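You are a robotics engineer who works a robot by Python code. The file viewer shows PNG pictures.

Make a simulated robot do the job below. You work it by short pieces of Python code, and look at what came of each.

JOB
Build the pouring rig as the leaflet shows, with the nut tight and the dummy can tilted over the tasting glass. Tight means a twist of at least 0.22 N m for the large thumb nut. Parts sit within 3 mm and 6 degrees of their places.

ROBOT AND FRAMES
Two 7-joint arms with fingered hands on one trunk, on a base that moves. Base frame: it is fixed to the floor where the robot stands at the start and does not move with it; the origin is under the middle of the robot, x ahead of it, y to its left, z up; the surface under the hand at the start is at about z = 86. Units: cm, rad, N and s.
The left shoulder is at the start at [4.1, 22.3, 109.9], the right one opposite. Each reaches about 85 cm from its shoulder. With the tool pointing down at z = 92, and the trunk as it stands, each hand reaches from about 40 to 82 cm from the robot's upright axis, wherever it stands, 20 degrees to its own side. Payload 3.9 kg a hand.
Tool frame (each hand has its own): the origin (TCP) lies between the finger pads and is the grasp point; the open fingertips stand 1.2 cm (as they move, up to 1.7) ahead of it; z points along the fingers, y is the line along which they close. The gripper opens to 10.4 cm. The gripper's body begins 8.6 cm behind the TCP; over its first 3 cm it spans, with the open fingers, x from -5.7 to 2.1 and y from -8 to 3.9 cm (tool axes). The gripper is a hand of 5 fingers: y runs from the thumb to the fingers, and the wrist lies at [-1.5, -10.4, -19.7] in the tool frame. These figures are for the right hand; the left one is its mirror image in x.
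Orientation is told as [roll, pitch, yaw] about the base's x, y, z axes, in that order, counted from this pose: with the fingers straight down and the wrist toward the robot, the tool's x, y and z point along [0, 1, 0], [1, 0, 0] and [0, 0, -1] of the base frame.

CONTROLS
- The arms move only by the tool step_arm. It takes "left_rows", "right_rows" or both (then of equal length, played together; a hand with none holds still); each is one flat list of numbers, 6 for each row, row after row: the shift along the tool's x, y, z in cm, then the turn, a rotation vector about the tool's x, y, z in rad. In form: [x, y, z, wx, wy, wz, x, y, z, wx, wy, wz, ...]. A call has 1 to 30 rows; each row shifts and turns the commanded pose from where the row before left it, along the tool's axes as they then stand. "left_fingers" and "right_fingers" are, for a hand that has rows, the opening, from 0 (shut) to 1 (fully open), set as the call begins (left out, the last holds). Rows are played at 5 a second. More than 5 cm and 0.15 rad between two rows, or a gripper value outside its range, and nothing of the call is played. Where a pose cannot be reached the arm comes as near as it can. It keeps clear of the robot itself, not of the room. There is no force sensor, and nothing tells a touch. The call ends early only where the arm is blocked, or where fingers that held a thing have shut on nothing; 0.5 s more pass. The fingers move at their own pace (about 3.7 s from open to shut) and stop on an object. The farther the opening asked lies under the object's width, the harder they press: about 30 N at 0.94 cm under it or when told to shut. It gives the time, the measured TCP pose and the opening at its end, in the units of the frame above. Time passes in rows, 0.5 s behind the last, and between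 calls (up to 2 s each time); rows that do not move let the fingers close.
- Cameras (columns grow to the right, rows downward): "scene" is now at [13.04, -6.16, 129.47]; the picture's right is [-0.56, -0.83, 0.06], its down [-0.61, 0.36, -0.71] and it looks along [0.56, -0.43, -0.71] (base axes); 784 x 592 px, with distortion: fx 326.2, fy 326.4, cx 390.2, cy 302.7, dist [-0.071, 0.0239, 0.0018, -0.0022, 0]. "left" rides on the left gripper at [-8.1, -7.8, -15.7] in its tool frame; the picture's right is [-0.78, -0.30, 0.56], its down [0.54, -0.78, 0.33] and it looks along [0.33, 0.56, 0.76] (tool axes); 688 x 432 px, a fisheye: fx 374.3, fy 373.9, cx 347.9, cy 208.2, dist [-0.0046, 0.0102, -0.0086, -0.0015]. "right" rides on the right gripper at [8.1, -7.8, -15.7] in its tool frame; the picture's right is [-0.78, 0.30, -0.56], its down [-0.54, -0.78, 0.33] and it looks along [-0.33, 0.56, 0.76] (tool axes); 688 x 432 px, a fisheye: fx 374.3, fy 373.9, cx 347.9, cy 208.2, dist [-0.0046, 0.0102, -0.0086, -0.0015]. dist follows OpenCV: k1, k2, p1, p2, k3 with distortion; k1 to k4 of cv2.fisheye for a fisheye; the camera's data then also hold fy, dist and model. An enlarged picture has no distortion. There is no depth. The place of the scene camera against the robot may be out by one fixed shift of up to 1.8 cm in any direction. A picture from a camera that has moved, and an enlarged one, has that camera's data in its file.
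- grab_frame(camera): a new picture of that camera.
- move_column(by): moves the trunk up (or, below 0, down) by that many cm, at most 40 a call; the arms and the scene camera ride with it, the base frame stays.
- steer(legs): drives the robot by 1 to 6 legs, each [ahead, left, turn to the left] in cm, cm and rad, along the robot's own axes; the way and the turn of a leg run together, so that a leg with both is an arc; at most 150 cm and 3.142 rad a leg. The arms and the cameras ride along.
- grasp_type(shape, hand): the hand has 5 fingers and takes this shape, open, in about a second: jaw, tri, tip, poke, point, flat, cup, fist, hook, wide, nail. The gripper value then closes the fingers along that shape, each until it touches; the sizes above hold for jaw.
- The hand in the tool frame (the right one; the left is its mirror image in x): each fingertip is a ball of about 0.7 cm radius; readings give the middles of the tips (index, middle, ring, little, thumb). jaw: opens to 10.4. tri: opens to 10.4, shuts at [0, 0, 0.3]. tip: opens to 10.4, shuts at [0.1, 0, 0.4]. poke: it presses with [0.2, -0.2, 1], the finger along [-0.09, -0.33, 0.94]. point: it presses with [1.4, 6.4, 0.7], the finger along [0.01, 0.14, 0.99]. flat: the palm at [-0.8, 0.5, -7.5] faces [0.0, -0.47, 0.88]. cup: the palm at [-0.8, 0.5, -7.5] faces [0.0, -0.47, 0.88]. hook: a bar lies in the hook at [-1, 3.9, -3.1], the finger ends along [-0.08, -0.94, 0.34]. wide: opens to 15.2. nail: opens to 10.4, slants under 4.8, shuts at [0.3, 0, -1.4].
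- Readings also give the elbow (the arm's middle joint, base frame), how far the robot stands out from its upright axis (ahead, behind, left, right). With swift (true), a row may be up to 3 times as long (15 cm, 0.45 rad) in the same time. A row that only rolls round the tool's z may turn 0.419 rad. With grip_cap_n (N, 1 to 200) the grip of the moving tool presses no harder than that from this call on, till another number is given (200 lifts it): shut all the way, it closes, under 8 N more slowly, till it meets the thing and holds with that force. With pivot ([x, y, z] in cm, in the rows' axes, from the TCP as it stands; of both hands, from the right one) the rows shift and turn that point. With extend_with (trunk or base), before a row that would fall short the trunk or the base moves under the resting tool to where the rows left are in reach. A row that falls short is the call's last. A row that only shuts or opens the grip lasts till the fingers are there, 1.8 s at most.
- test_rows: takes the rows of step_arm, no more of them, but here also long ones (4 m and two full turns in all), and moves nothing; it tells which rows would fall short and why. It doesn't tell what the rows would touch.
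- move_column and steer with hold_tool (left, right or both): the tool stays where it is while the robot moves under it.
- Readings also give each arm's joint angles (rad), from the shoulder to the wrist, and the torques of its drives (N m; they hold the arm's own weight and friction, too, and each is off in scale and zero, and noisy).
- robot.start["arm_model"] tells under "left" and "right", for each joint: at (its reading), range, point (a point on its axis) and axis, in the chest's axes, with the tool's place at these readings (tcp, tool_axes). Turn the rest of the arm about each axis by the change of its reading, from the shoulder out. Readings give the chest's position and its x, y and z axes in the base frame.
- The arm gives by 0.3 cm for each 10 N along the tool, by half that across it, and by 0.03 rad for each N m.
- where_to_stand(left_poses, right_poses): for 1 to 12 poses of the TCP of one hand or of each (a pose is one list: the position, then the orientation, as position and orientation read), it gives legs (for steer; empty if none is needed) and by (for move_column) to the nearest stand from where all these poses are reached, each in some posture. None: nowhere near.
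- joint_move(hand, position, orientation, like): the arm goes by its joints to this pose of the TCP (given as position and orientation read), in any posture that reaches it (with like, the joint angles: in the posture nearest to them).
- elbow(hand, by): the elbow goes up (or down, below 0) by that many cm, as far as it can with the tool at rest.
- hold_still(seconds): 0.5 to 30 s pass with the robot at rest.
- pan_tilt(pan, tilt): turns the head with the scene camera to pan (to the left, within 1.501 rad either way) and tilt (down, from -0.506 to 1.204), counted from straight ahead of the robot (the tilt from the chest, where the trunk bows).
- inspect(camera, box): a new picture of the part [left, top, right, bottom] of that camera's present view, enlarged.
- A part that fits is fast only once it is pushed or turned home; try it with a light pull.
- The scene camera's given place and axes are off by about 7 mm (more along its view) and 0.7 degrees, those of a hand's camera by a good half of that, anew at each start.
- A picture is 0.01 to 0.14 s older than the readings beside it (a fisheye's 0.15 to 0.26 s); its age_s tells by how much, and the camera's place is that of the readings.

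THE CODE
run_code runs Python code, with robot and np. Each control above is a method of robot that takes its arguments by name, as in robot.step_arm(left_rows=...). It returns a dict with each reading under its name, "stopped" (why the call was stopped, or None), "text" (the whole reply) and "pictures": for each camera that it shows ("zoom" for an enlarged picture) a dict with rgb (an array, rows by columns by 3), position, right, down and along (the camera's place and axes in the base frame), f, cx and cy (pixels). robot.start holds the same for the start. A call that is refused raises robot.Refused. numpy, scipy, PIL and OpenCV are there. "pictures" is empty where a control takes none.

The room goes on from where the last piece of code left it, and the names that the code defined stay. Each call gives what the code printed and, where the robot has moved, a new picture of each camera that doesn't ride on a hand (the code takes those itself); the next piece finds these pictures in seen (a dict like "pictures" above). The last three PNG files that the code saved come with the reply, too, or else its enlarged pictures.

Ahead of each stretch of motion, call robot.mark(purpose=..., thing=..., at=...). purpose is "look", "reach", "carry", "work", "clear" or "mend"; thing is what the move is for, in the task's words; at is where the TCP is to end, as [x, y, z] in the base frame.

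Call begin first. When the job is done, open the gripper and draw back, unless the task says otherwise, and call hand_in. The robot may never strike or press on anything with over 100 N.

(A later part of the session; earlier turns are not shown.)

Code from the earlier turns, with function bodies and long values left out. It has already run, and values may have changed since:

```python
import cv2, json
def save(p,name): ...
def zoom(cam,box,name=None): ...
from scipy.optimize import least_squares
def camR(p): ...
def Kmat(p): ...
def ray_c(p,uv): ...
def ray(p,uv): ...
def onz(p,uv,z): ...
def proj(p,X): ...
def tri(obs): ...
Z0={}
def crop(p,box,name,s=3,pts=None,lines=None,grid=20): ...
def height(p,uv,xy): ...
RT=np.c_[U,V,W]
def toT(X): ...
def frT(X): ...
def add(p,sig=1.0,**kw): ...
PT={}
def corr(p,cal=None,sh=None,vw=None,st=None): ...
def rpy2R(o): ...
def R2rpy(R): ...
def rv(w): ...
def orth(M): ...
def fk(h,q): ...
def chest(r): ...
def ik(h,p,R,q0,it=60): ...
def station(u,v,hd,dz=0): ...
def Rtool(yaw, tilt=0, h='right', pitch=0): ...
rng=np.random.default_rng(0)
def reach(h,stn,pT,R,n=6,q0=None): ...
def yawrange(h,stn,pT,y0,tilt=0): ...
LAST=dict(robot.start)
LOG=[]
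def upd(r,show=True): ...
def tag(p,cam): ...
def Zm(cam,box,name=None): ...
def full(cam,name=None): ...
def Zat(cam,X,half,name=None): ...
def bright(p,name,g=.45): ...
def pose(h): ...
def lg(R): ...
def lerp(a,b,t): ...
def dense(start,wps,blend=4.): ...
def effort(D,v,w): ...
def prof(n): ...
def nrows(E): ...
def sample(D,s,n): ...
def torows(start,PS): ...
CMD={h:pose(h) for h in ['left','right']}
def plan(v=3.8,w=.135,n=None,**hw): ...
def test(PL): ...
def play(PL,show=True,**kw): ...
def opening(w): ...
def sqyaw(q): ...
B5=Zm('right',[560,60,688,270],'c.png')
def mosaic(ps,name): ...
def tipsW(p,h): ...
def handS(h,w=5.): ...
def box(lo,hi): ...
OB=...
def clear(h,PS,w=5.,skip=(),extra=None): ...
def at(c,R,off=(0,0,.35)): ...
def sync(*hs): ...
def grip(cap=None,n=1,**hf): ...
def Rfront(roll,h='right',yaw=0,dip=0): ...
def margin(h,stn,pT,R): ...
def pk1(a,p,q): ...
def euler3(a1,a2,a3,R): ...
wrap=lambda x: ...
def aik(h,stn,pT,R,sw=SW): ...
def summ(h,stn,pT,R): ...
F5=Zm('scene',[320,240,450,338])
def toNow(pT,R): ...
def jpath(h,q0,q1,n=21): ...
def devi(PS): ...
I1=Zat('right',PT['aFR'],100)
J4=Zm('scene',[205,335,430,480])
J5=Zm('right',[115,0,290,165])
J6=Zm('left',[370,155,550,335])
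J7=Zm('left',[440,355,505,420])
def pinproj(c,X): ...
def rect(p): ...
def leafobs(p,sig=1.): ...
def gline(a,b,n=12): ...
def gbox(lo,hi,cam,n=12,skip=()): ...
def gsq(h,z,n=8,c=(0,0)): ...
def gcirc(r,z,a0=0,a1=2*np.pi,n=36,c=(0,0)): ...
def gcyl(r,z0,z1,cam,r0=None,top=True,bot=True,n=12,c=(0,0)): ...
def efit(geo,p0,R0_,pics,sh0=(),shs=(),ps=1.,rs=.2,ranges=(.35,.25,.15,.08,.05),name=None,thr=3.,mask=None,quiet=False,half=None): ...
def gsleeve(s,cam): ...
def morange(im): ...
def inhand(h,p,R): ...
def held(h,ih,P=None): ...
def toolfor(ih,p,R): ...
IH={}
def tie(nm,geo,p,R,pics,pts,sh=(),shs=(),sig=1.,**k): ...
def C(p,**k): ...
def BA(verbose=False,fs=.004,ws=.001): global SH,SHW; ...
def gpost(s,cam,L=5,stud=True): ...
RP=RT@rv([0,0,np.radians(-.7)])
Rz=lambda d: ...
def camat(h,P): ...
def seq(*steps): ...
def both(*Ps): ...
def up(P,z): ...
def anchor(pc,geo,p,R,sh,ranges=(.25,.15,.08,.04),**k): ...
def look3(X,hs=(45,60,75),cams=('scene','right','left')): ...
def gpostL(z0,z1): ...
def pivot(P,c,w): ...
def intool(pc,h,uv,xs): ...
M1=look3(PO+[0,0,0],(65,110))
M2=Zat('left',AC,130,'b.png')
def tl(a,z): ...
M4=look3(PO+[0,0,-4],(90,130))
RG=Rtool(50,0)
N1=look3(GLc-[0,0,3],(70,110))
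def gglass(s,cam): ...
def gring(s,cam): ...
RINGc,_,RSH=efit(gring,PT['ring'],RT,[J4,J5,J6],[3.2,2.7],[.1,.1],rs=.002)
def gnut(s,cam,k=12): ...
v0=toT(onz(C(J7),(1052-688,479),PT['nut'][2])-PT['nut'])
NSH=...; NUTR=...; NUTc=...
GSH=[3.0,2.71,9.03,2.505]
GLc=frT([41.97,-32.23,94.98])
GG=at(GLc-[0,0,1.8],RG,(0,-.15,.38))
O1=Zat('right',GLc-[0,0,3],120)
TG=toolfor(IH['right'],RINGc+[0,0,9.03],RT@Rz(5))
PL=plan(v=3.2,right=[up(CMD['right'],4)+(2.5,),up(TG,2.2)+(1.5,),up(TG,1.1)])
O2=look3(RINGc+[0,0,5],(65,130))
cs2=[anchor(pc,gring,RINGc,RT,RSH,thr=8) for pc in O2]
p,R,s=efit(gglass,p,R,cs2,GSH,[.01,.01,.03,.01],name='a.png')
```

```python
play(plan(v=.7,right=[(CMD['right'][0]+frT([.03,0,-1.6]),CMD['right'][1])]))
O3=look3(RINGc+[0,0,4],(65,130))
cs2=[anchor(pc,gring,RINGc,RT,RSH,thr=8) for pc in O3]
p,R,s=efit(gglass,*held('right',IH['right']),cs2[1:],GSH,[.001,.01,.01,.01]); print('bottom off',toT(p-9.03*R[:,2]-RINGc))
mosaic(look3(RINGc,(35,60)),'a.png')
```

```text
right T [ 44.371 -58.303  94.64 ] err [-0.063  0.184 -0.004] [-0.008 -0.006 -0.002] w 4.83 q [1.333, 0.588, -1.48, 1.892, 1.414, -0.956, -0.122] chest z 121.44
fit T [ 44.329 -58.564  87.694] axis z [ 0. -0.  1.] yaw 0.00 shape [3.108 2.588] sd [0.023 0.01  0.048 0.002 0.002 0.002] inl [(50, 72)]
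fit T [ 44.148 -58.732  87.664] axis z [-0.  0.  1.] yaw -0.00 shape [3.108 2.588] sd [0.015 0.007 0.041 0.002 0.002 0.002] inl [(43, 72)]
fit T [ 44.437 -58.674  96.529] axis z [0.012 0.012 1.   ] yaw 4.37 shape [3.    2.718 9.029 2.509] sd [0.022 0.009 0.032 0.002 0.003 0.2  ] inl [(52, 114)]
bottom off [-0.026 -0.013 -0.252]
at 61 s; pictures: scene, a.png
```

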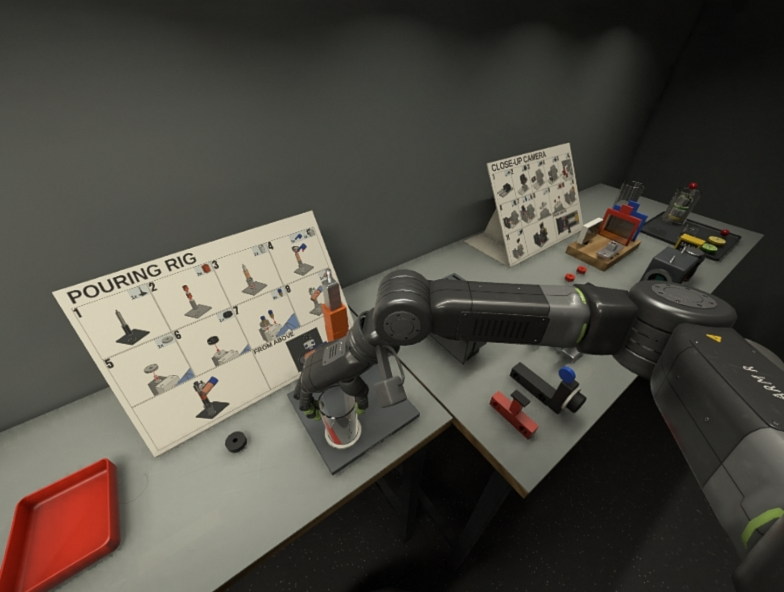

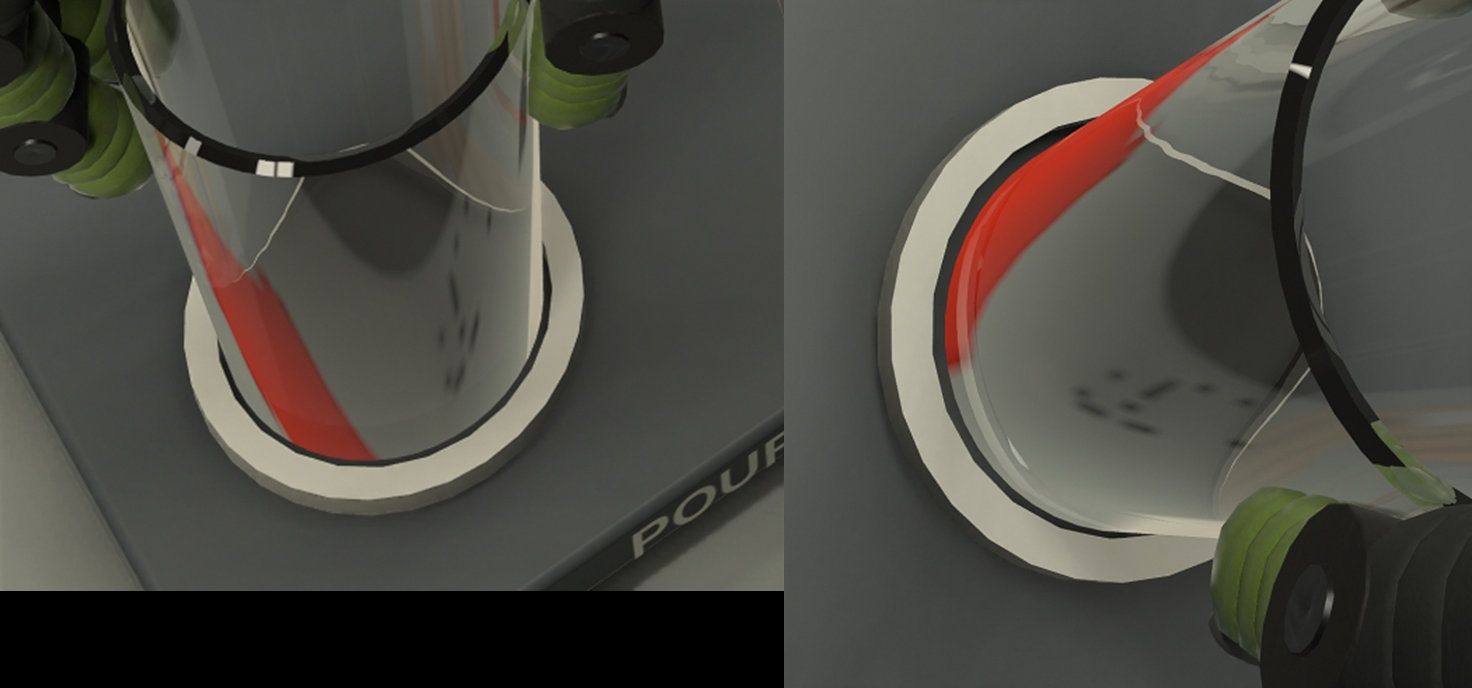

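```python
O4=look3(RINGc,(35,60))
cs2=[anchor(pc,gring,RINGc,RT,RSH,thr=8) for pc in O4]
def gfoot(s,cam):
    az=np.arctan2(cam[1],cam[0]); return gcirc(s[0],0,az-1.2,az+1.2,40)
for pc in cs2:
  for z in (0,-.45):
    p,R,s=efit(gfoot,RINGc+frT([.1,.05,z]),RT,[pc],[2.5],[.02],ps=.05,rs=.001,ranges=(.08,.05,.04),mask=lambda im: cv2.dilate((im.min(2)>135).astype(np.uint8),np.ones((5,5)))==0)
print(onz(cs2[0],[(235,370),(290,440),(375,459),(470,425),(527,352)],RINGc[2])-RINGc)
for c_,uv in ((cs2[0],[(236,372),(290,438),(375,459),(470,424),(526,354)]),(cs2[1],[(946-784,320),(956-784,250),(1000-784,180),(960-784,420),(1040-784,508),(1100-784,529)])):
    Q=toT(onz(c_,uv,RINGc[2])-RINGc)[:,:2]; sol=least_squares(lambda x:np.linalg.norm(Q-x,axis=1)-2.5,[0,0]); d=toT(RINGc-c_['position']); print(sol.x,sol.fun,d[:2]/-d[2])
p,R,s=efit(lambda s,c:gcirc(s[0],0)+gcirc(s[1],0),*held('right',IH['right']),[anchor(pc,gring,RINGc,RT,RSH,thr=8) for pc in O3],GSH[:2],[.01,.01],rs=.02,name='a.png'); print(inhand('right',p,R)[0])
p,R,s=efit(lambda s,c:gcirc(s[0],0)+gcirc(s[1],0),*held('right',IH['right']),O3[1:],GSH[:2],[.001,.01],rs=.02); print(inhand('right',p,R)[0])
print(LAST['right_fingertips'],LAST['right_joint torques'],LOG[-2]['right_joint torques'])
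```

```text
fit T [ 44.33  -58.568  87.686] axis z [ 0.001 -0.001  1.   ] yaw 0.00 shape [3.108 2.588] sd [0.02  0.008 0.042 0.002 0.002 0.002] inl [(47, 72)]
fit T [ 44.233 -58.735  87.805] axis z [-0.001 -0.     1.   ] yaw -0.00 shape [3.108 2.588] sd [0.014 0.006 0.03  0.002 0.002 0.002] inl [(16, 72)]
fit T [ 44.38  -58.768  87.722] axis z [-0.  0.  1.] yaw -0.00 shape [2.501] sd [0.024 0.011 0.044 0.001 0.001 0.001] inl [(35, 40)]
fit T [ 44.532 -58.797  87.354] axis z [ 0. -0.  1.] yaw -0.00 shape [2.492] sd [0.027 0.031 0.046 0.001 0.001 0.001] inl [(10, 40)]
fit T [ 44.419 -58.768  87.733] axis z [-0.  0.  1.] yaw 0.00 shape [2.499] sd [0.023 0.006 0.045 0.001 0.001 0.001] inl [(25, 40)]
fit T [ 44.41  -58.788  87.244] axis z [-0. -0.  1.] yaw 0.00 shape [2.448] sd [0.022 0.005 0.045 0.001 0.001 0.001] inl [(29, 40)]
[[ 1.028  2.206  0.   ]
 [-0.439  2.447  0.   ]
 [-1.659  1.85   0.   ]
 [-2.415  0.572  0.   ]
 [-2.296 -0.817  0.   ]]
[ 0.038 -0.029] [-0.047  0.003  0.032  0.006 -0.048] [ 0.522 -0.192]
[-0.1   -0.039] [-0.033  0.012 -0.002  0.029 -0.002 -0.009] [0.485 0.027]
fit T [ 44.329 -58.564  87.694] axis z [ 0. -0.  1.] yaw 0.00 shape [3.108 2.588] sd [0.023 0.01  0.048 0.002 0.002 0.002] inl [(50, 72)]
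fit T [ 44.148 -58.732  87.664] axis z [-0.  0.  1.] yaw -0.00 shape [3.108 2.588] sd [0.015 0.007 0.041 0.002 0.002 0.002] inl [(43, 72)]
fit T [ 44.273 -58.608  96.504] axis z [0.009 0.017 1.   ] yaw 4.90 shape [2.991 2.72 ] sd [0.018 0.006 0.029 0.006 0.006 0.02 ] inl [(30, 72), (19, 72)]
[-0.121 -0.332 -1.858]
fit T [ 44.381 -58.697  96.294] axis z [-0.     0.003  1.   ] yaw 4.91 shape [3.    2.708] sd [0.042 0.011 0.063 0.008 0.006 0.02 ] inl [(44, 72)]
[-0.258 -0.34  -1.646]
[[0.88, 2.83, 0.37], [-0.92, 2.89, 0.38], [-2.53, -0.48, -6.49], [-3.64, -0.6, -6.95], [-0.06, -3.82, 0.28]] [13.7, 0.48, 5.34, 1.2, -0.13, 0.49, -0.01] [15.35, 0.44, 6.91, 1.67, -0.01, 0.96, 0.03]
at 61 s; pictures: a.png
```

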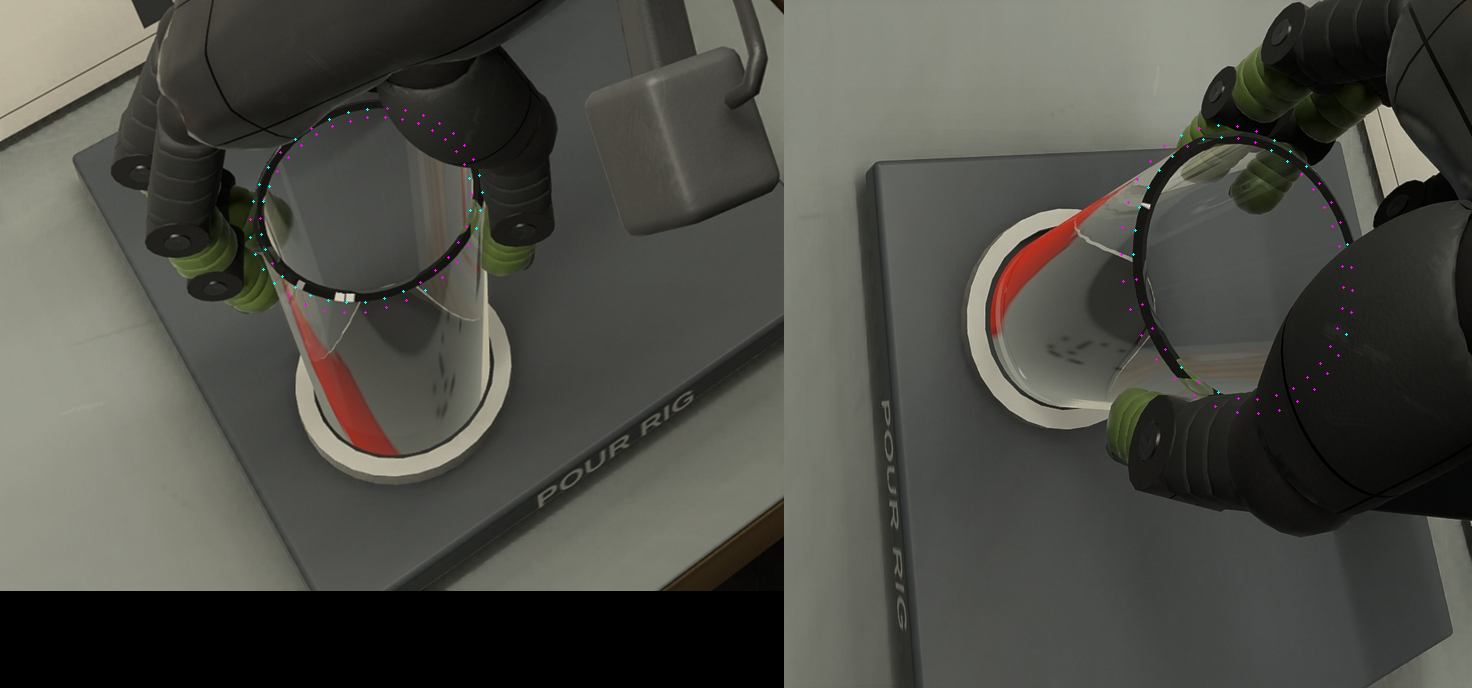

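```python
import io,contextlib,re
def mfit(geo,p0,R0_,pics,sh0=(),shs=(),n=10,sp=.25,sr=.0,name=None,**k):
    best=None
    for i in range(n):
        f=io.StringIO()
        with contextlib.redirect_stdout(f):
            try: o=efit(geo,p0+(rng.normal(0,1,3)*sp if i else 0),rv(rng.normal(0,1,3)*sr*(i>0))@R0_,pics,sh0,shs,**k)
            except Exception as e: continue
        c=sum(int(a) for a in re.findall(r'\((\d+), \d+\)',f.getvalue()))
        if best is None or c>best[0]: best=(c,o,f.getvalue())
    print(best[2],end='')
    if name:
        k.update(ranges=(.04,),quiet=True); efit(geo,best[1][0],best[1][1],pics,best[1][2],shs,name=name,**k)
    return best[1]
def anchor(pc,geo,p,R,sh,ranges=(.2,.12,.07,.04),n=4,**k):
    c=C(pc); d=p-c['position']; d/=np.linalg.norm(d)
    a,A,s=mfit(geo,p,R,[pc],sh,[.0005]*len(sh),n=n,sp=.12,ps=.06,rs=.002,ranges=ranges,**k); e=a-p; c['position']=c['position']-(e-d*(e@d)); c['done']=True; return c
cs2=[anchor(pc,gring,RINGc,RT,RSH,thr=8) for pc in O3]
for cc in (cs2[:1],cs2[1:],cs2):
    p,R,s=mfit(gglass,RINGc+[0,0,9.03],RT,cc,GSH,[.001,.01,.01,.01],n=8,sp=.15,name='a.png',ranges=(.15,.1,.06)); print('bottom off',toT(p-9.03*R[:,2]-RINGc),inhand('right',p,R)[0])
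```

```text
fit T [ 44.369 -58.577  87.605] axis z [ 0. -0.  1.] yaw 0.00 shape [3.108 2.588] sd [0.024 0.01  0.048 0.002 0.002 0.002] inl [(50, 72)]
fit T [ 44.241 -58.73   87.77 ] axis z [-0. -0.  1.] yaw 0.00 shape [3.108 2.588] sd [0.019 0.009 0.043 0.002 0.002 0.002] inl [(26, 72)]
fit T [ 44.214 -58.71   96.965] axis z [ 0.006 -0.004  1.   ] yaw 6.45 shape [3.    2.712 9.03  2.502] sd [0.216 0.081 0.344 0.002 0.004 0.066] inl [(77, 114)]
bottom off [-0.196  0.096  0.182] [-0.138 -0.456 -2.317]
fit T [ 44.298 -58.787  96.559] axis z [ 0.014 -0.     1.   ] yaw 0.93 shape [3.    2.715 9.03  2.507] sd [0.1   0.008 0.127 0.002 0.004 0.109] inl [(64, 114)]
bottom off [-0.187 -0.01  -0.223] [-0.246 -0.465 -1.91 ]
fit T [ 44.402 -58.779  96.671] axis z [0.01  0.002 1.   ] yaw -1.63 shape [3.    2.714 9.032 2.52 ] sd [0.016 0.007 0.024 0.001 0.002 0.033] inl [(77, 114), (45, 114)]
bottom off [-0.043 -0.027 -0.111] [-0.327 -0.4   -2.021]
at 61 s; pictures: a.png
```

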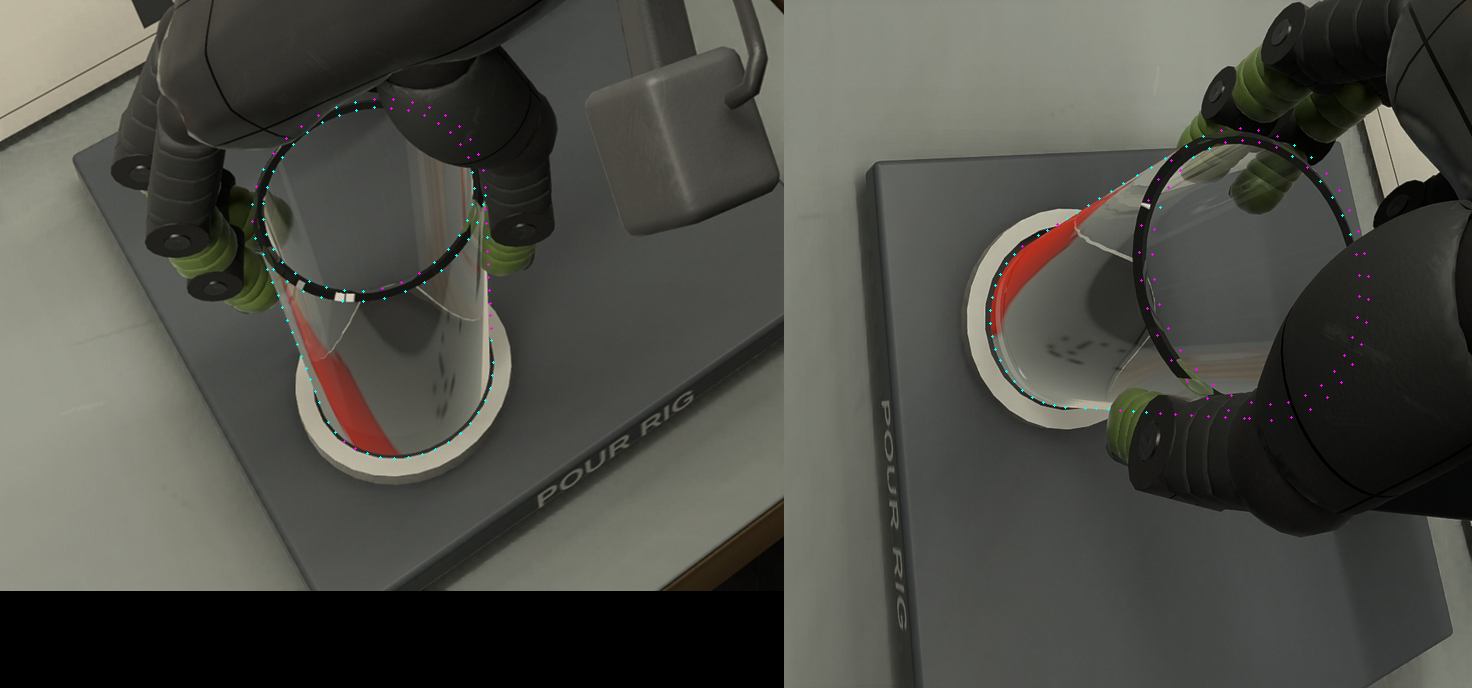

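```python
def prep(pc,fn):
    q=dict(pc); m=fn(pc['rgb'].astype(float)); q['rgb']=np.repeat((np.clip(m,0,1)**2*255).astype(np.uint8)[...,None],3,2); return q
white=lambda f:(f.min(2)-100)/60
def anchorp(pc,fn,*a,**k):
    c=anchor(prep(pc,fn),*a,**k); c['rgb']=pc['rgb']; return c
cs2=[anchorp(pc,white,gring,RINGc,RT,RSH,thr=20) for pc in O4]
def topview(c,X,half,ppc=100,R=RT):
    g=np.arange(-half,half,1/ppc); a,b=np.meshgrid(g,g); P=X-b[...,None]*R[:,0]-a[...,None]*R[:,1]; uv=pinproj(c if c.get('done') else C(c),P).astype(np.float32)
    return cv2.remap(c['rgb'],uv[...,0],uv[...,1],cv2.INTER_CUBIC)
ims=[topview(c,RINGc,3.6) for c in cs2]
for im in ims:
    for a in np.arange(0,6.28,.1): cv2.circle(im,(int(360+250.5*np.cos(a)+.5),int(360+250.5*np.sin(a)+.5)),1,(0,255,255),-1)
mosaic(ims,'a.png')
```

```text
fit T [ 44.319 -58.557  87.709] axis z [ 0. -0.  1.] yaw 0.00 shape [3.107 2.588] sd [0.022 0.009 0.045 0.002 0.002 0.002] inl [(36, 72)]
fit T [ 44.182 -58.732  87.596] axis z [ 0. -0.  1.] yaw 0.00 shape [3.108 2.588] sd [0.011 0.004 0.032 0.002 0.002 0.002] inl [(28, 72)]
at 61 s; pictures: a.png
```

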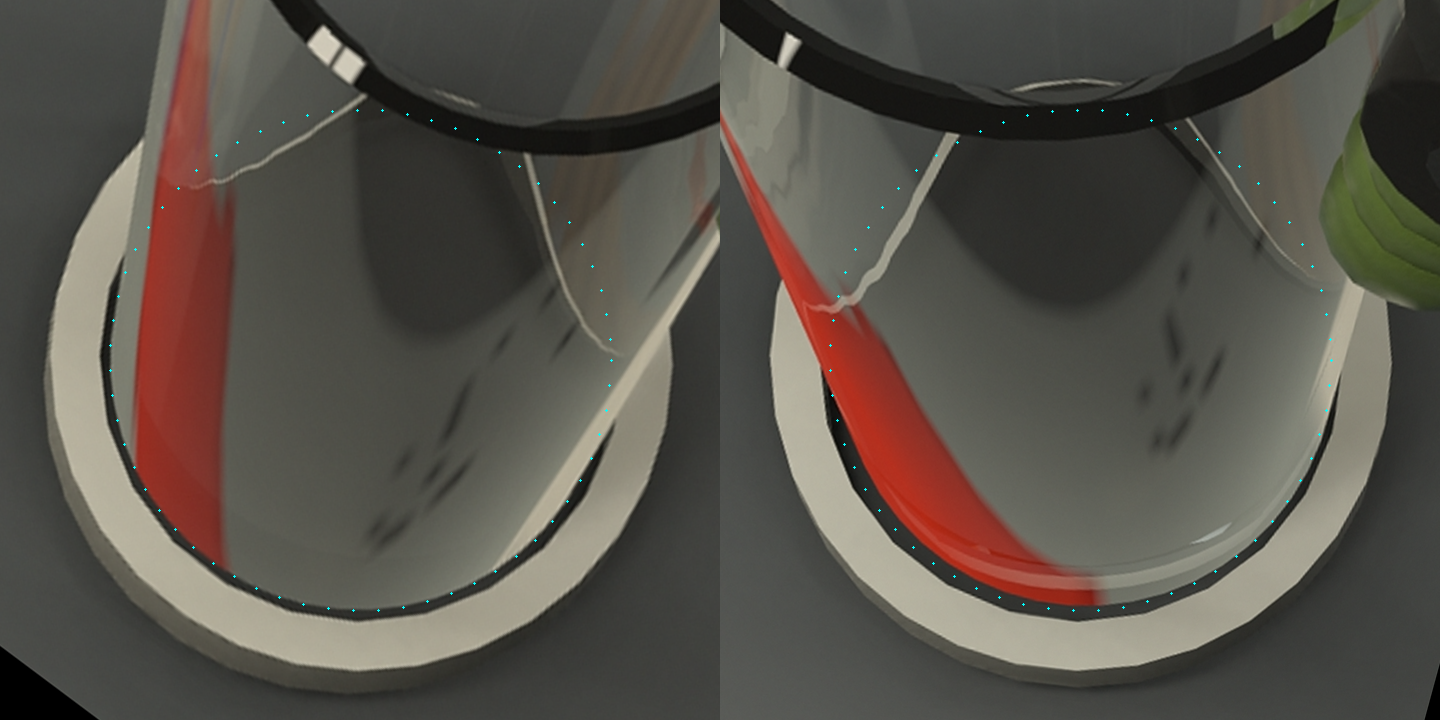

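```python
PLc=np.mean([PT[k] for k in ('plFL','plFR','plBR','plBL')],0)
def gplate(s,cam): return [gline((s[0],-s[0],0),(s[0],s[0],0),20),gline((-s[0],-s[0],0),(s[0],-s[0],0),20),gline((-s[0],s[0],0),(s[0],s[0],0),20)]
dark=lambda f:(62-f.max(2))/25
for O in (O2,O3):
    print('--'); 
    a,_,_=mfit(gplate,PLc,RP,[O[1]],[8.95],[.0005],n=4,sp=.1,ps=.3,rs=.002,ranges=(.3,.15,.08))
    b,_,_=mfit(gring,RINGc,RT,[prep(O[1],white)],RSH,[.0005]*2,n=3,sp=.1,ps=.3,rs=.002,thr=20)
    cs2=[anchorp(pc,white,gring,RINGc,RT,RSH,thr=20) for pc in O]
    p0=np.array(O[1]['rd']['right_position'])+frT([0,-.3,1.7])
    mfit(lambda s,c:gcirc(s[0],0)+gcirc(s[1],0),p0,RT,[prep(O[1],dark)],[2.98,2.72],[.0005,.02],n=6,sp=.15,rs=.003,thr=20)
    mfit(lambda s,c:gcirc(s[0],0)+gcirc(s[1],0),p0,RT,[prep(c,dark) for c in cs2],[2.98,2.72],[.02,.02],n=8,sp=.15,rs=.003,thr=20,name='a.png')
```

```text
--
fit T [ 48.145 -62.808  87.265] axis z [ 0. -0.  1.] yaw -0.80 shape [8.95] sd [0.039 0.01  0.029 0.002 0.002 0.001] inl [(26, 60)]
fit T [ 44.343 -58.751  87.583] axis z [0.001 0.    1.   ] yaw -0.00 shape [3.108 2.588] sd [0.02  0.007 0.057 0.002 0.002 0.002] inl [(47, 72)]
fit T [ 44.34  -58.569  87.696] axis z [ 0. -0.  1.] yaw 0.00 shape [3.108 2.588] sd [0.024 0.01  0.049 0.002 0.002 0.002] inl [(47, 72)]
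fit T [ 44.375 -58.757  87.488] axis z [0.001 0.    1.   ] yaw -0.00 shape [3.108 2.588] sd [0.016 0.007 0.041 0.002 0.002 0.002] inl [(47, 72)]
fit T [ 44.312 -58.653  97.845] axis z [0. 0. 1.] yaw 0.00 shape [2.98  2.699] sd [0.029 0.01  0.044 0.003 0.003 0.003] inl [(42, 72)]
fit T [ 44.243 -58.718  98.088] axis z [0.003 0.    1.   ] yaw -0.00 shape [2.971 2.696] sd [0.015 0.006 0.022 0.003 0.003 0.003] inl [(42, 72), (38, 72)]
--
fit T [ 48.028 -62.78   87.195] axis z [0. 0. 1.] yaw -0.71 shape [8.95] sd [0.038 0.01  0.03  0.002 0.002 0.001] inl [(24, 60)]
fit T [ 44.178 -58.726  87.563] axis z [ 0. -0.  1.] yaw 0.00 shape [3.108 2.588] sd [0.023 0.007 0.069 0.002 0.002 0.002] inl [(39, 72)]
fit T [ 44.336 -58.564  87.685] axis z [ 0. -0.  1.] yaw 0.00 shape [3.108 2.588] sd [0.024 0.011 0.049 0.002 0.002 0.002] inl [(46, 72)]
fit T [ 44.182 -58.729  87.554] axis z [ 0. -0.  1.] yaw 0.00 shape [3.108 2.588] sd [0.016 0.007 0.045 0.002 0.002 0.002] inl [(39, 72)]
fit T [ 44.301 -58.705  96.393] axis z [ 0.001 -0.     1.   ] yaw 0.00 shape [2.98  2.694] sd [0.03  0.01  0.043 0.003 0.003 0.003] inl [(41, 72)]
fit T [ 44.433 -58.787  96.598] axis z [0.002 0.    1.   ] yaw -0.00 shape [2.976 2.705] sd [0.016 0.007 0.023 0.003 0.003 0.003] inl [(44, 72), (34, 72)]
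at 61 s; pictures: a.png
```

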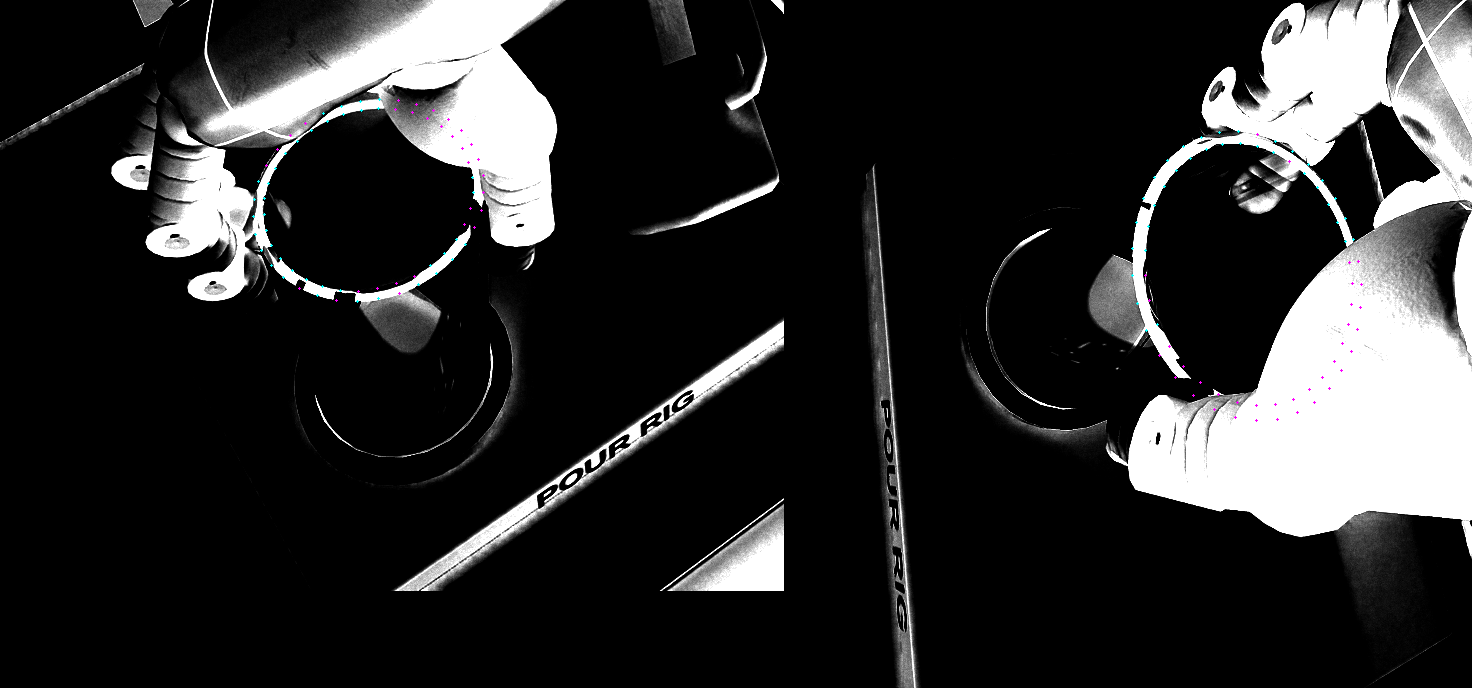

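```python
def gact(s,cam,black=True):
    # s: silver front x, silver back x, half width, depth, hole x, hole y, hole r, black half, sq half
    o=gbox([s[0],-s[2],-s[3]],[s[1],s[2],0],cam)+gcirc(s[6],0,n=16,c=(s[4],s[5]))+gcirc(s[6],0,n=16,c=(s[4],-s[5]))
    if black: o+=gsq(s[8],-s[9],6)+[gline((s[7],-s[7],-s[9]),(s[7],s[7],-s[9]),8),gline((-s[7],s[7],-s[9]),(s[7],s[7],-s[9]),8),gline((-s[7],-s[7],-s[9]),(s[7],-s[7],-s[9]),8)]
    return o
ASH=[-5.2,-1.97,2.89,5.4,-3.72,1.9,.43,1.98,1.04,.04]
ACo=frT([66.0,4.45,100.47]); ACR=RT@Rz(-1.0)
add(M2,aHL=(328,368),aHR=(273.5,247.5),aFR=(298.5,193),aBR=(222.5,252),aFL=(386.5,377),aBL=(296,431),kBR=(155,341))
M2b=Zm('left',[560,45,688,190]); save(M2b,'b.png'); M2c=Zm('left',[160,0,385,80]); print(leafobs(M2c))
N3=[M1[0],M1[1],M4[0]]; print([leafobs(p) for p in N3])
for pc in (F5,I1,Z0['l_act'],M2): p,R,s=mfit(gact,ACo,ACR,[pc],ASH,[.05,.05,.001,.1,.05,.05,.03,.05,.03,.05],n=4,sp=.1,rs=.02,ranges=(.25,.15,.08,.05),name='a.png')
ACo,ACR,ASH=p,R,s
```

```text
13
[4, 11, 10]
fit T [ 66.325   4.497 100.269] axis z [-0.017  0.003  1.   ] yaw -1.22 shape [-5.24  -1.897  2.89   5.439 -3.712  1.911  0.427  2.022  1.038  0.108] sd [0.093 0.009 0.074 0.002 0.006 0.002] inl [(169, 188)]
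fit T [ 65.96    4.433 100.561] axis z [-0.023  0.005  1.   ] yaw -1.68 shape [-5.225 -1.978  2.89   5.409 -3.745  1.905  0.419  1.99   1.036  0.141] sd [0.11  0.132 0.127 0.004 0.004 0.003] inl [(177, 188)]
fit T [ 66.31    4.53  100.039] axis z [-0.013 -0.02   1.   ] yaw -0.96 shape [-5.252 -1.932  2.89   5.45  -3.747  1.918  0.451  2.017  1.061  0.025] sd [0.05  0.009 0.078 0.003 0.006 0.002] inl [(174, 188)]
fit T [ 66.248   4.373 100.385] axis z [-0.009  0.001  1.   ] yaw -0.31 shape [-5.261 -1.955  2.89   5.525 -3.767  1.91   0.447  2.004  1.054  0.08 ] sd [0.032 0.017 0.038 0.003 0.004 0.002] inl [(159, 188)]
at 61 s; pictures: b.png, a.png
```

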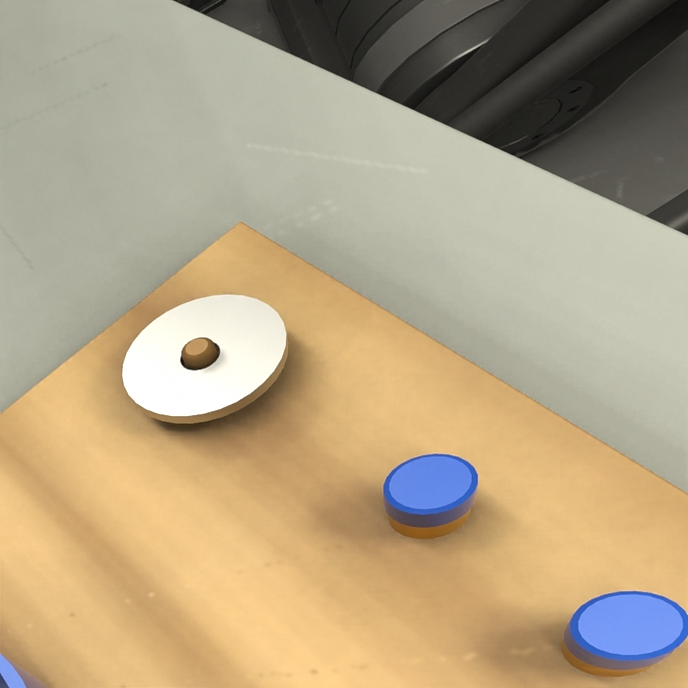

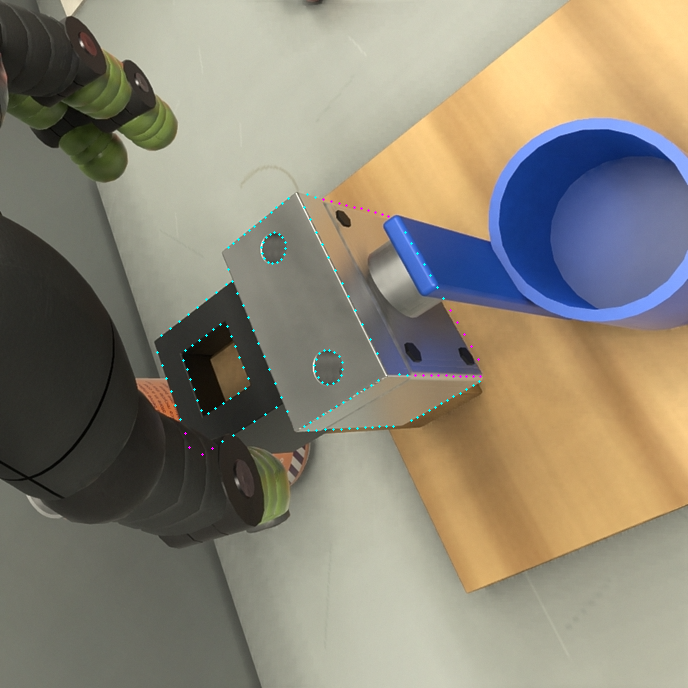

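```python
add(M2b,bFR=(241,222),wpeg=(197,347),f2=(431,483),f1=(626,623)); BA(False,.0003,.001)
ASH=[-5.24,-1.95,2.89,5.45,-3.745,1.91,.435,2.0,1.045,.08]
ACo,ACR,s=mfit(gact,ACo,ACR,[M2],ASH,[.01]*10,n=3,sp=.1,rs=.02,ranges=(.25,.15,.08,.05))
print({k:toT(PT[k]).round(2).tolist() for k in ('stud','nut','ring','aHL','wpeg','f1','f2','bFRb')})
RA=Rtool(-90.7,-15,'left'); GA=at(ACo+ACR@[-3.6,0,-1.6],RA,(0,-.2,.38))
RN=Rtool(37.2,0); GN=at(np.r_[NUTc[:2],85.95+.98],RN,(0,-.1,.38))
PR=plan(v=3.8,right=[up(CMD['right'],5.5)+(2,),(frT([52.5,-45,99]),RN,3),up(GN,4)])
OB['glass']=box([41.3,-61.8,85],[47.4,-55.7,96.5]); clear('right',PR['right'],7.8)
robot.mark(purpose='clear',thing='tasting glass',at=up(CMD['right'],5.5)[0].tolist())
grip(right=opening(7.6))
robot.mark(purpose='reach',thing='thumb nut and actuator',at=GN[0].tolist())
play(both(PR,plan(v=1.5,left=[up(GA,3)+(1,),GA])))
P1=Zat('right',NUTc,70);P2=Zat('left',ACo+ACR@[-3.6,0,-1.6],150);P3=Zat('scene',RINGc+[0,0,4],70,'c.png')
p,R,s=mfit(gnut,NUTc,NUTR,[P1],NSH,[.001,.01,.01],n=4,sp=.1,rs=.02,ranges=(.2,.1,.06),name='a.png')
p2,R2,s=mfit(gact,ACo,ACR,[P2],ASH,[.01]*10,n=3,sp=.1,rs=.02,ranges=(.25,.15,.08,.05),name='b.png')
```

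```text
cost 193.3 n 835 F [ 0.055 -0.    -0.01 ] [0.296 0.298 0.298] SH [-0.172 -0.333 -1.058] [-0. -0. -0.] ST [-0.01   0.024 -0.001]
  scene [ 0.197 -0.147  1.016] [10.768 -2.15  10.04 ] sd [0.095 0.316 0.262]
  left [-0.261  0.241 -0.516] [-6.473  6.904 -0.591] sd [0.077 0.075 0.113]
  right [-0.019 -0.451  0.114] [-0.429  7.459  0.322] sd [0.08  0.059 0.102]
fit T [ 66.055   4.438 100.424] axis z [-0.006 -0.001  1.   ] yaw -0.33 shape [-5.242 -1.949  2.878  5.452 -3.749  1.906  0.443  2.     1.049  0.08 ] sd [0.025 0.016 0.037 0.002 0.002 0.002] inl [(160, 188)]
{'stud': [54.24, -64.92, 112.87], 'nut': [53.71, -43.08, 87.48], 'ring': [44.25, -58.7, 87.81], 'aHL': [62.27, 6.42, 100.49], 'wpeg': [44.56, -1.19, 89.46], 'f1': [44.23, 9.78, 89.63], 'f2': [44.17, 5.31, 89.64], 'bFRb': [41.06, -4.6, 85.92]}
right clear {'leaflet': (3.6, 8, [-0.9, 4.6, 0.4]), 'table': (4.57, 8, [0.9, 4.6, 0.4]), 'post': (4.58, 0, [-4.2, 0.9, -9.1]), 'foot': (3.81, 0, [-4.2, 0.9, -9.1]), 'glass': (-0.35, 0, [0.0, -4.6, 0.2])}
right w 7.59 T [ 44.482 -58.408  94.45 ] tips [[0.95, 4.51, 0.43], [-0.88, 4.52, 0.4], [0.0, -4.68, 0.26]] dt 1.5
right T [ 53.784 -42.952  91.05 ] err [-0.048  0.075 -0.26 ] [ 0.    -0.004 -0.   ] w 7.5 q [1.314, 0.049, -1.58, 1.513, 1.016, -0.941, 0.482] chest z 121.45
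left T [62.233  4.555 99.44 ] err [-0.13   0.294  0.271] [0.    0.002 0.004] w 8.21 q [0.949, 1.791, -1.222, 1.222, 2.499, -1.286, -1.979] chest z 121.45
fit T [ 53.811 -42.941  87.25 ] axis z [-0.013  0.002  1.   ] yaw 21.97 shape [1.703 1.515 0.428] sd [0.016 0.004 0.029 0.005 0.004 0.007] inl [(81, 98)]
fit T [ 66.241   4.428 100.401] axis z [-0.022 -0.001  1.   ] yaw -0.90 shape [-5.22  -1.951  2.9    5.45  -3.764  1.909  0.436  2.001  1.045  0.082] sd [0.032 0.022 0.04  0.002 0.003 0.003] inl [(103, 188)]
at 65 s; pictures: scene, c.png, a.png, b.png
```

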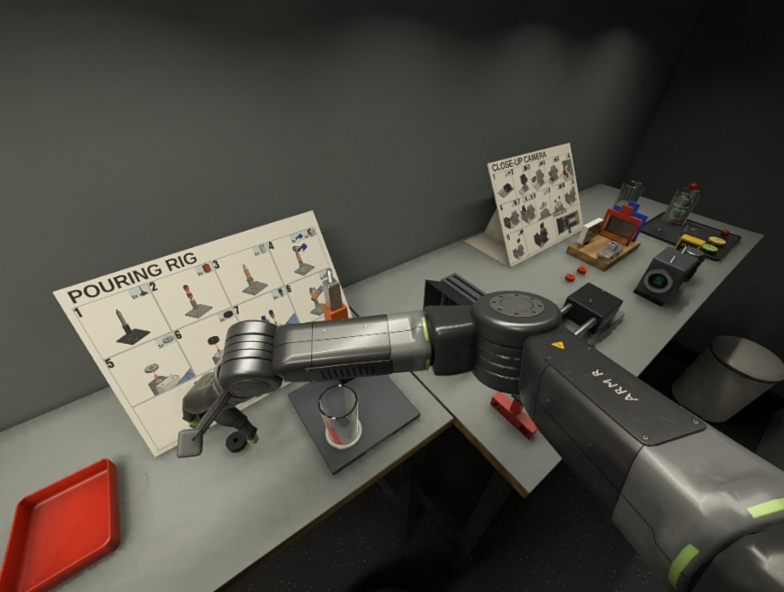

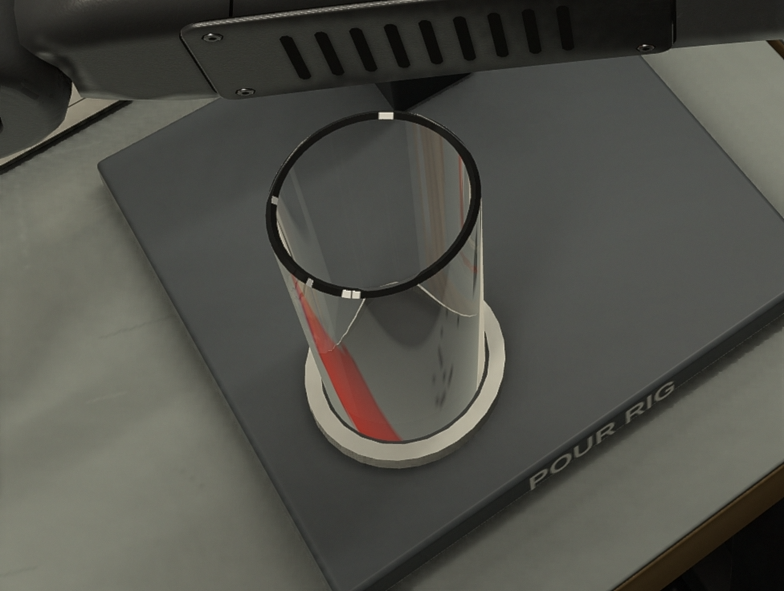

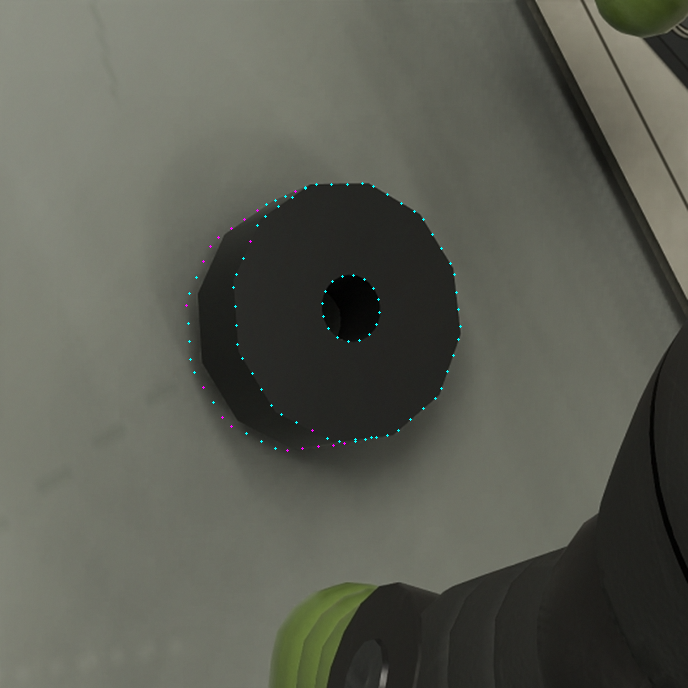

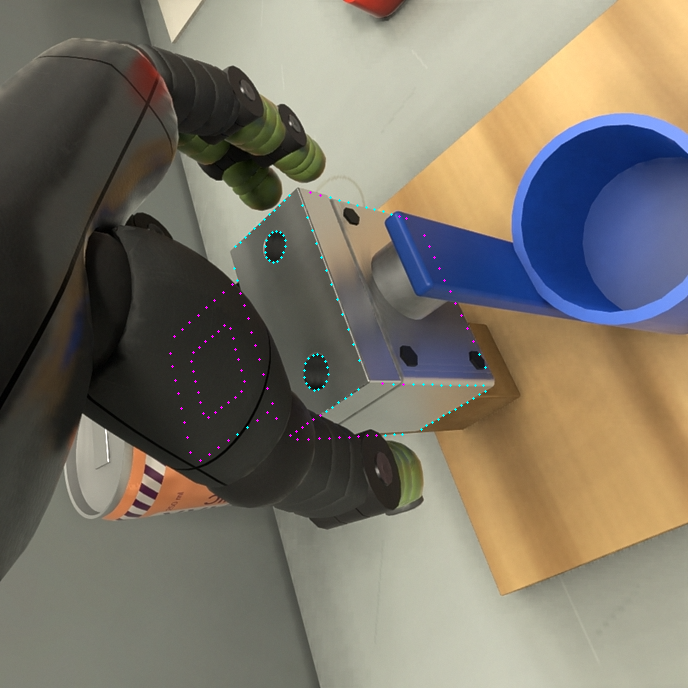

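```python
p,R,NSH=mfit(gnut,p,R,[prep(P1,lambda f:(f.max(2))/70)],[1.703,1.2,.428],[.001,.1,.01],n=4,sp=.05,rs=.005,ranges=(.1,.06,.04))
def delta(h,T):
    a,A=pose(h); return (CMD[h][0]+T[0]-a,T[1]@A.T@CMD[h][1])
GN=at(np.r_[p[:2],86.82],RN,(0,-.1,.38)); print(toT(GN[0]))
GNc=delta('right',GN)
PL=both(plan(v=1.3,right=[up(GNc,2)+(.5,),GNc]),plan(left=[(CMD['left'][0]+frT([.25,-.22,-.2]),CMD['left'][1])]))
play(PL,right_fingers=opening(5.0))
Q1=Zat('right',NUTc,70)
p,R,s=mfit(gnut,p,R,[Q1],NSH,[.001,.01,.01],n=4,sp=.1,rs=.005,ranges=(.2,.1,.06),name='a.png'); print(inhand('right',p,R)[0],LAST['right_joint torques'],LOG[-2]['right_joint torques'])
```

```text
fit T [ 53.812 -42.941  87.244] axis z [-0.011  0.     1.   ] yaw 21.95 shape [1.703 1.139 0.43 ] sd [0.017 0.004 0.031 0.003 0.004 0.004] inl [(88, 98)]
[ 53.892 -42.881  87.2  ]
right T [ 54.024 -42.921  87.54 ] err [0.084 0.035 0.08 ] [-0.002 -0.007 -0.001] w 5.09 q [1.265, 0.038, -1.627, 1.459, 0.976, -0.876, 0.475] chest z 121.42
left T [62.324  4.207 99.31 ] err [-0.289  0.166  0.341] [0.    0.002 0.004] w 8.21 q [0.948, 1.784, -1.222, 1.222, 2.498, -1.281, -1.976] chest z 121.42
fit T [ 53.679 -42.992  87.355] axis z [-0.007 -0.002  1.   ] yaw 22.04 shape [1.703 1.134 0.429] sd [0.013 0.003 0.02  0.003 0.003 0.004] inl [(87, 98)]
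[ 0.152 -0.317  0.184] [15.9, -2.03, 6.52, 1.96, -0.37, 0.8, -0.01] [16.24, -2.04, 6.63, 2.22, -0.39, 0.81, 0.04]
at 66 s; pictures: scene, a.png
```

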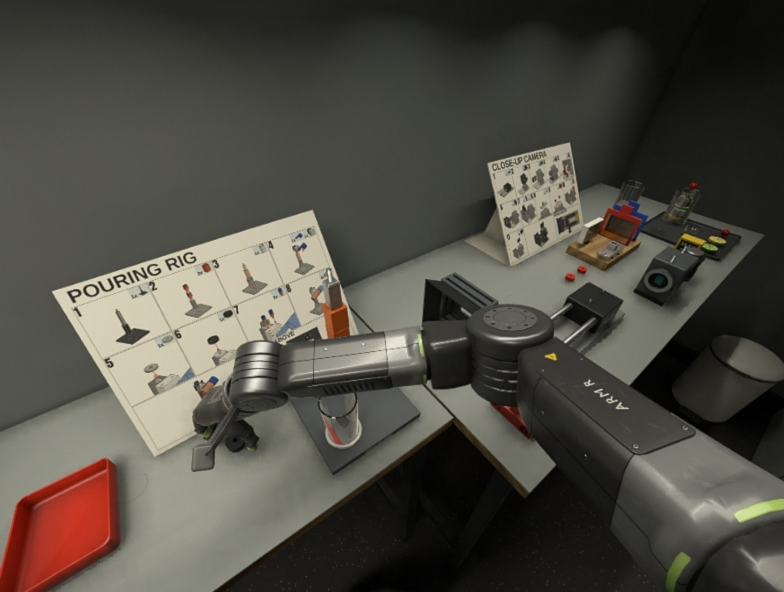

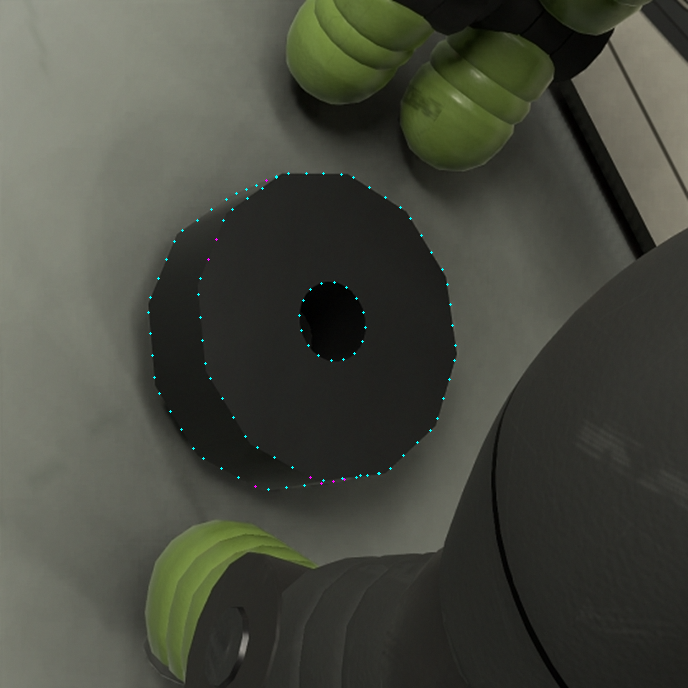

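```python
def tshift(P,d): return (P[0]+P[1]@np.array(d,float),P[1])
Pn=tshift(CMD['right'],[.13,-.2,.32])
play({'right':[Pn]*6},right_fingers=0,grip_cap_n=10)
Q2=Zat('right',NUTc,70)
p,R,s=mfit(gnut,p,R,[Q2],NSH,[.001,.01,.01],n=4,sp=.1,rs=.05,ranges=(.2,.1,.06),name='a.png'); IH['right']=inhand('right',p,R); print(IH['right'][0],LAST['right_fingertips'],LAST['right_joint torques'])
grip(25,left=0)
Q3=Zat('left',ACo+ACR@[-3.6,0,-1.6],150)
gact2=lambda s,c:gact(s,c,False)
p2,R2,s=mfit(gact2,p2,R2,[Q3],ASH,[.01]*10,n=4,sp=.1,rs=.03,ranges=(.25,.15,.08,.05),name='b.png'); IH['left']=inhand('left',p2,R2); print(IH['left'][0],LAST['left_joint torques'])
```

```text
right T [ 53.717 -42.815  87.29 ] err [0.016 0.159 0.149] [-0.001 -0.006 -0.001] w 2.49 q [1.26, 0.04, -1.628, 1.464, 0.969, -0.876, 0.48] chest z 121.42
fit T [ 53.534 -43.053  87.273] axis z [ 0.001 -0.001  1.   ] yaw 21.40 shape [1.703 1.131 0.429] sd [0.015 0.004 0.022 0.004 0.004 0.006] inl [(80, 98)]
[-0.079 -0.29   0.017] [[0.82, 1.64, 0.35], [-0.88, 1.69, 0.36], [-2.49, -0.61, -5.61], [-3.66, -0.77, -6.34], [-0.06, -2.51, 0.3]] [14.89, -1.83, 5.33, 1.98, -0.42, 0.59, 0.03]
left w 4.72 T [62.31   4.183 99.31 ] tips [[-0.89, 2.89, 0.38], [0.75, 2.95, 0.41], [-0.12, -3.79, 0.31]] dt 2.8
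fit T [ 66.168   4.358 100.42 ] axis z [-0.034 -0.002  0.999] yaw -0.98 shape [-5.221 -1.951  2.898  5.451 -3.764  1.91   0.435  2.     1.045  0.08 ] sd [0.032 0.024 0.04  0.002 0.003 0.003] inl [(97, 140)]
[ 4.013 -0.207 -0.081] [3.11, 12.56, 6.92, -2.66, 0.7, 0.22, -0.03]
at 70 s; pictures: scene, a.png, b.png
```

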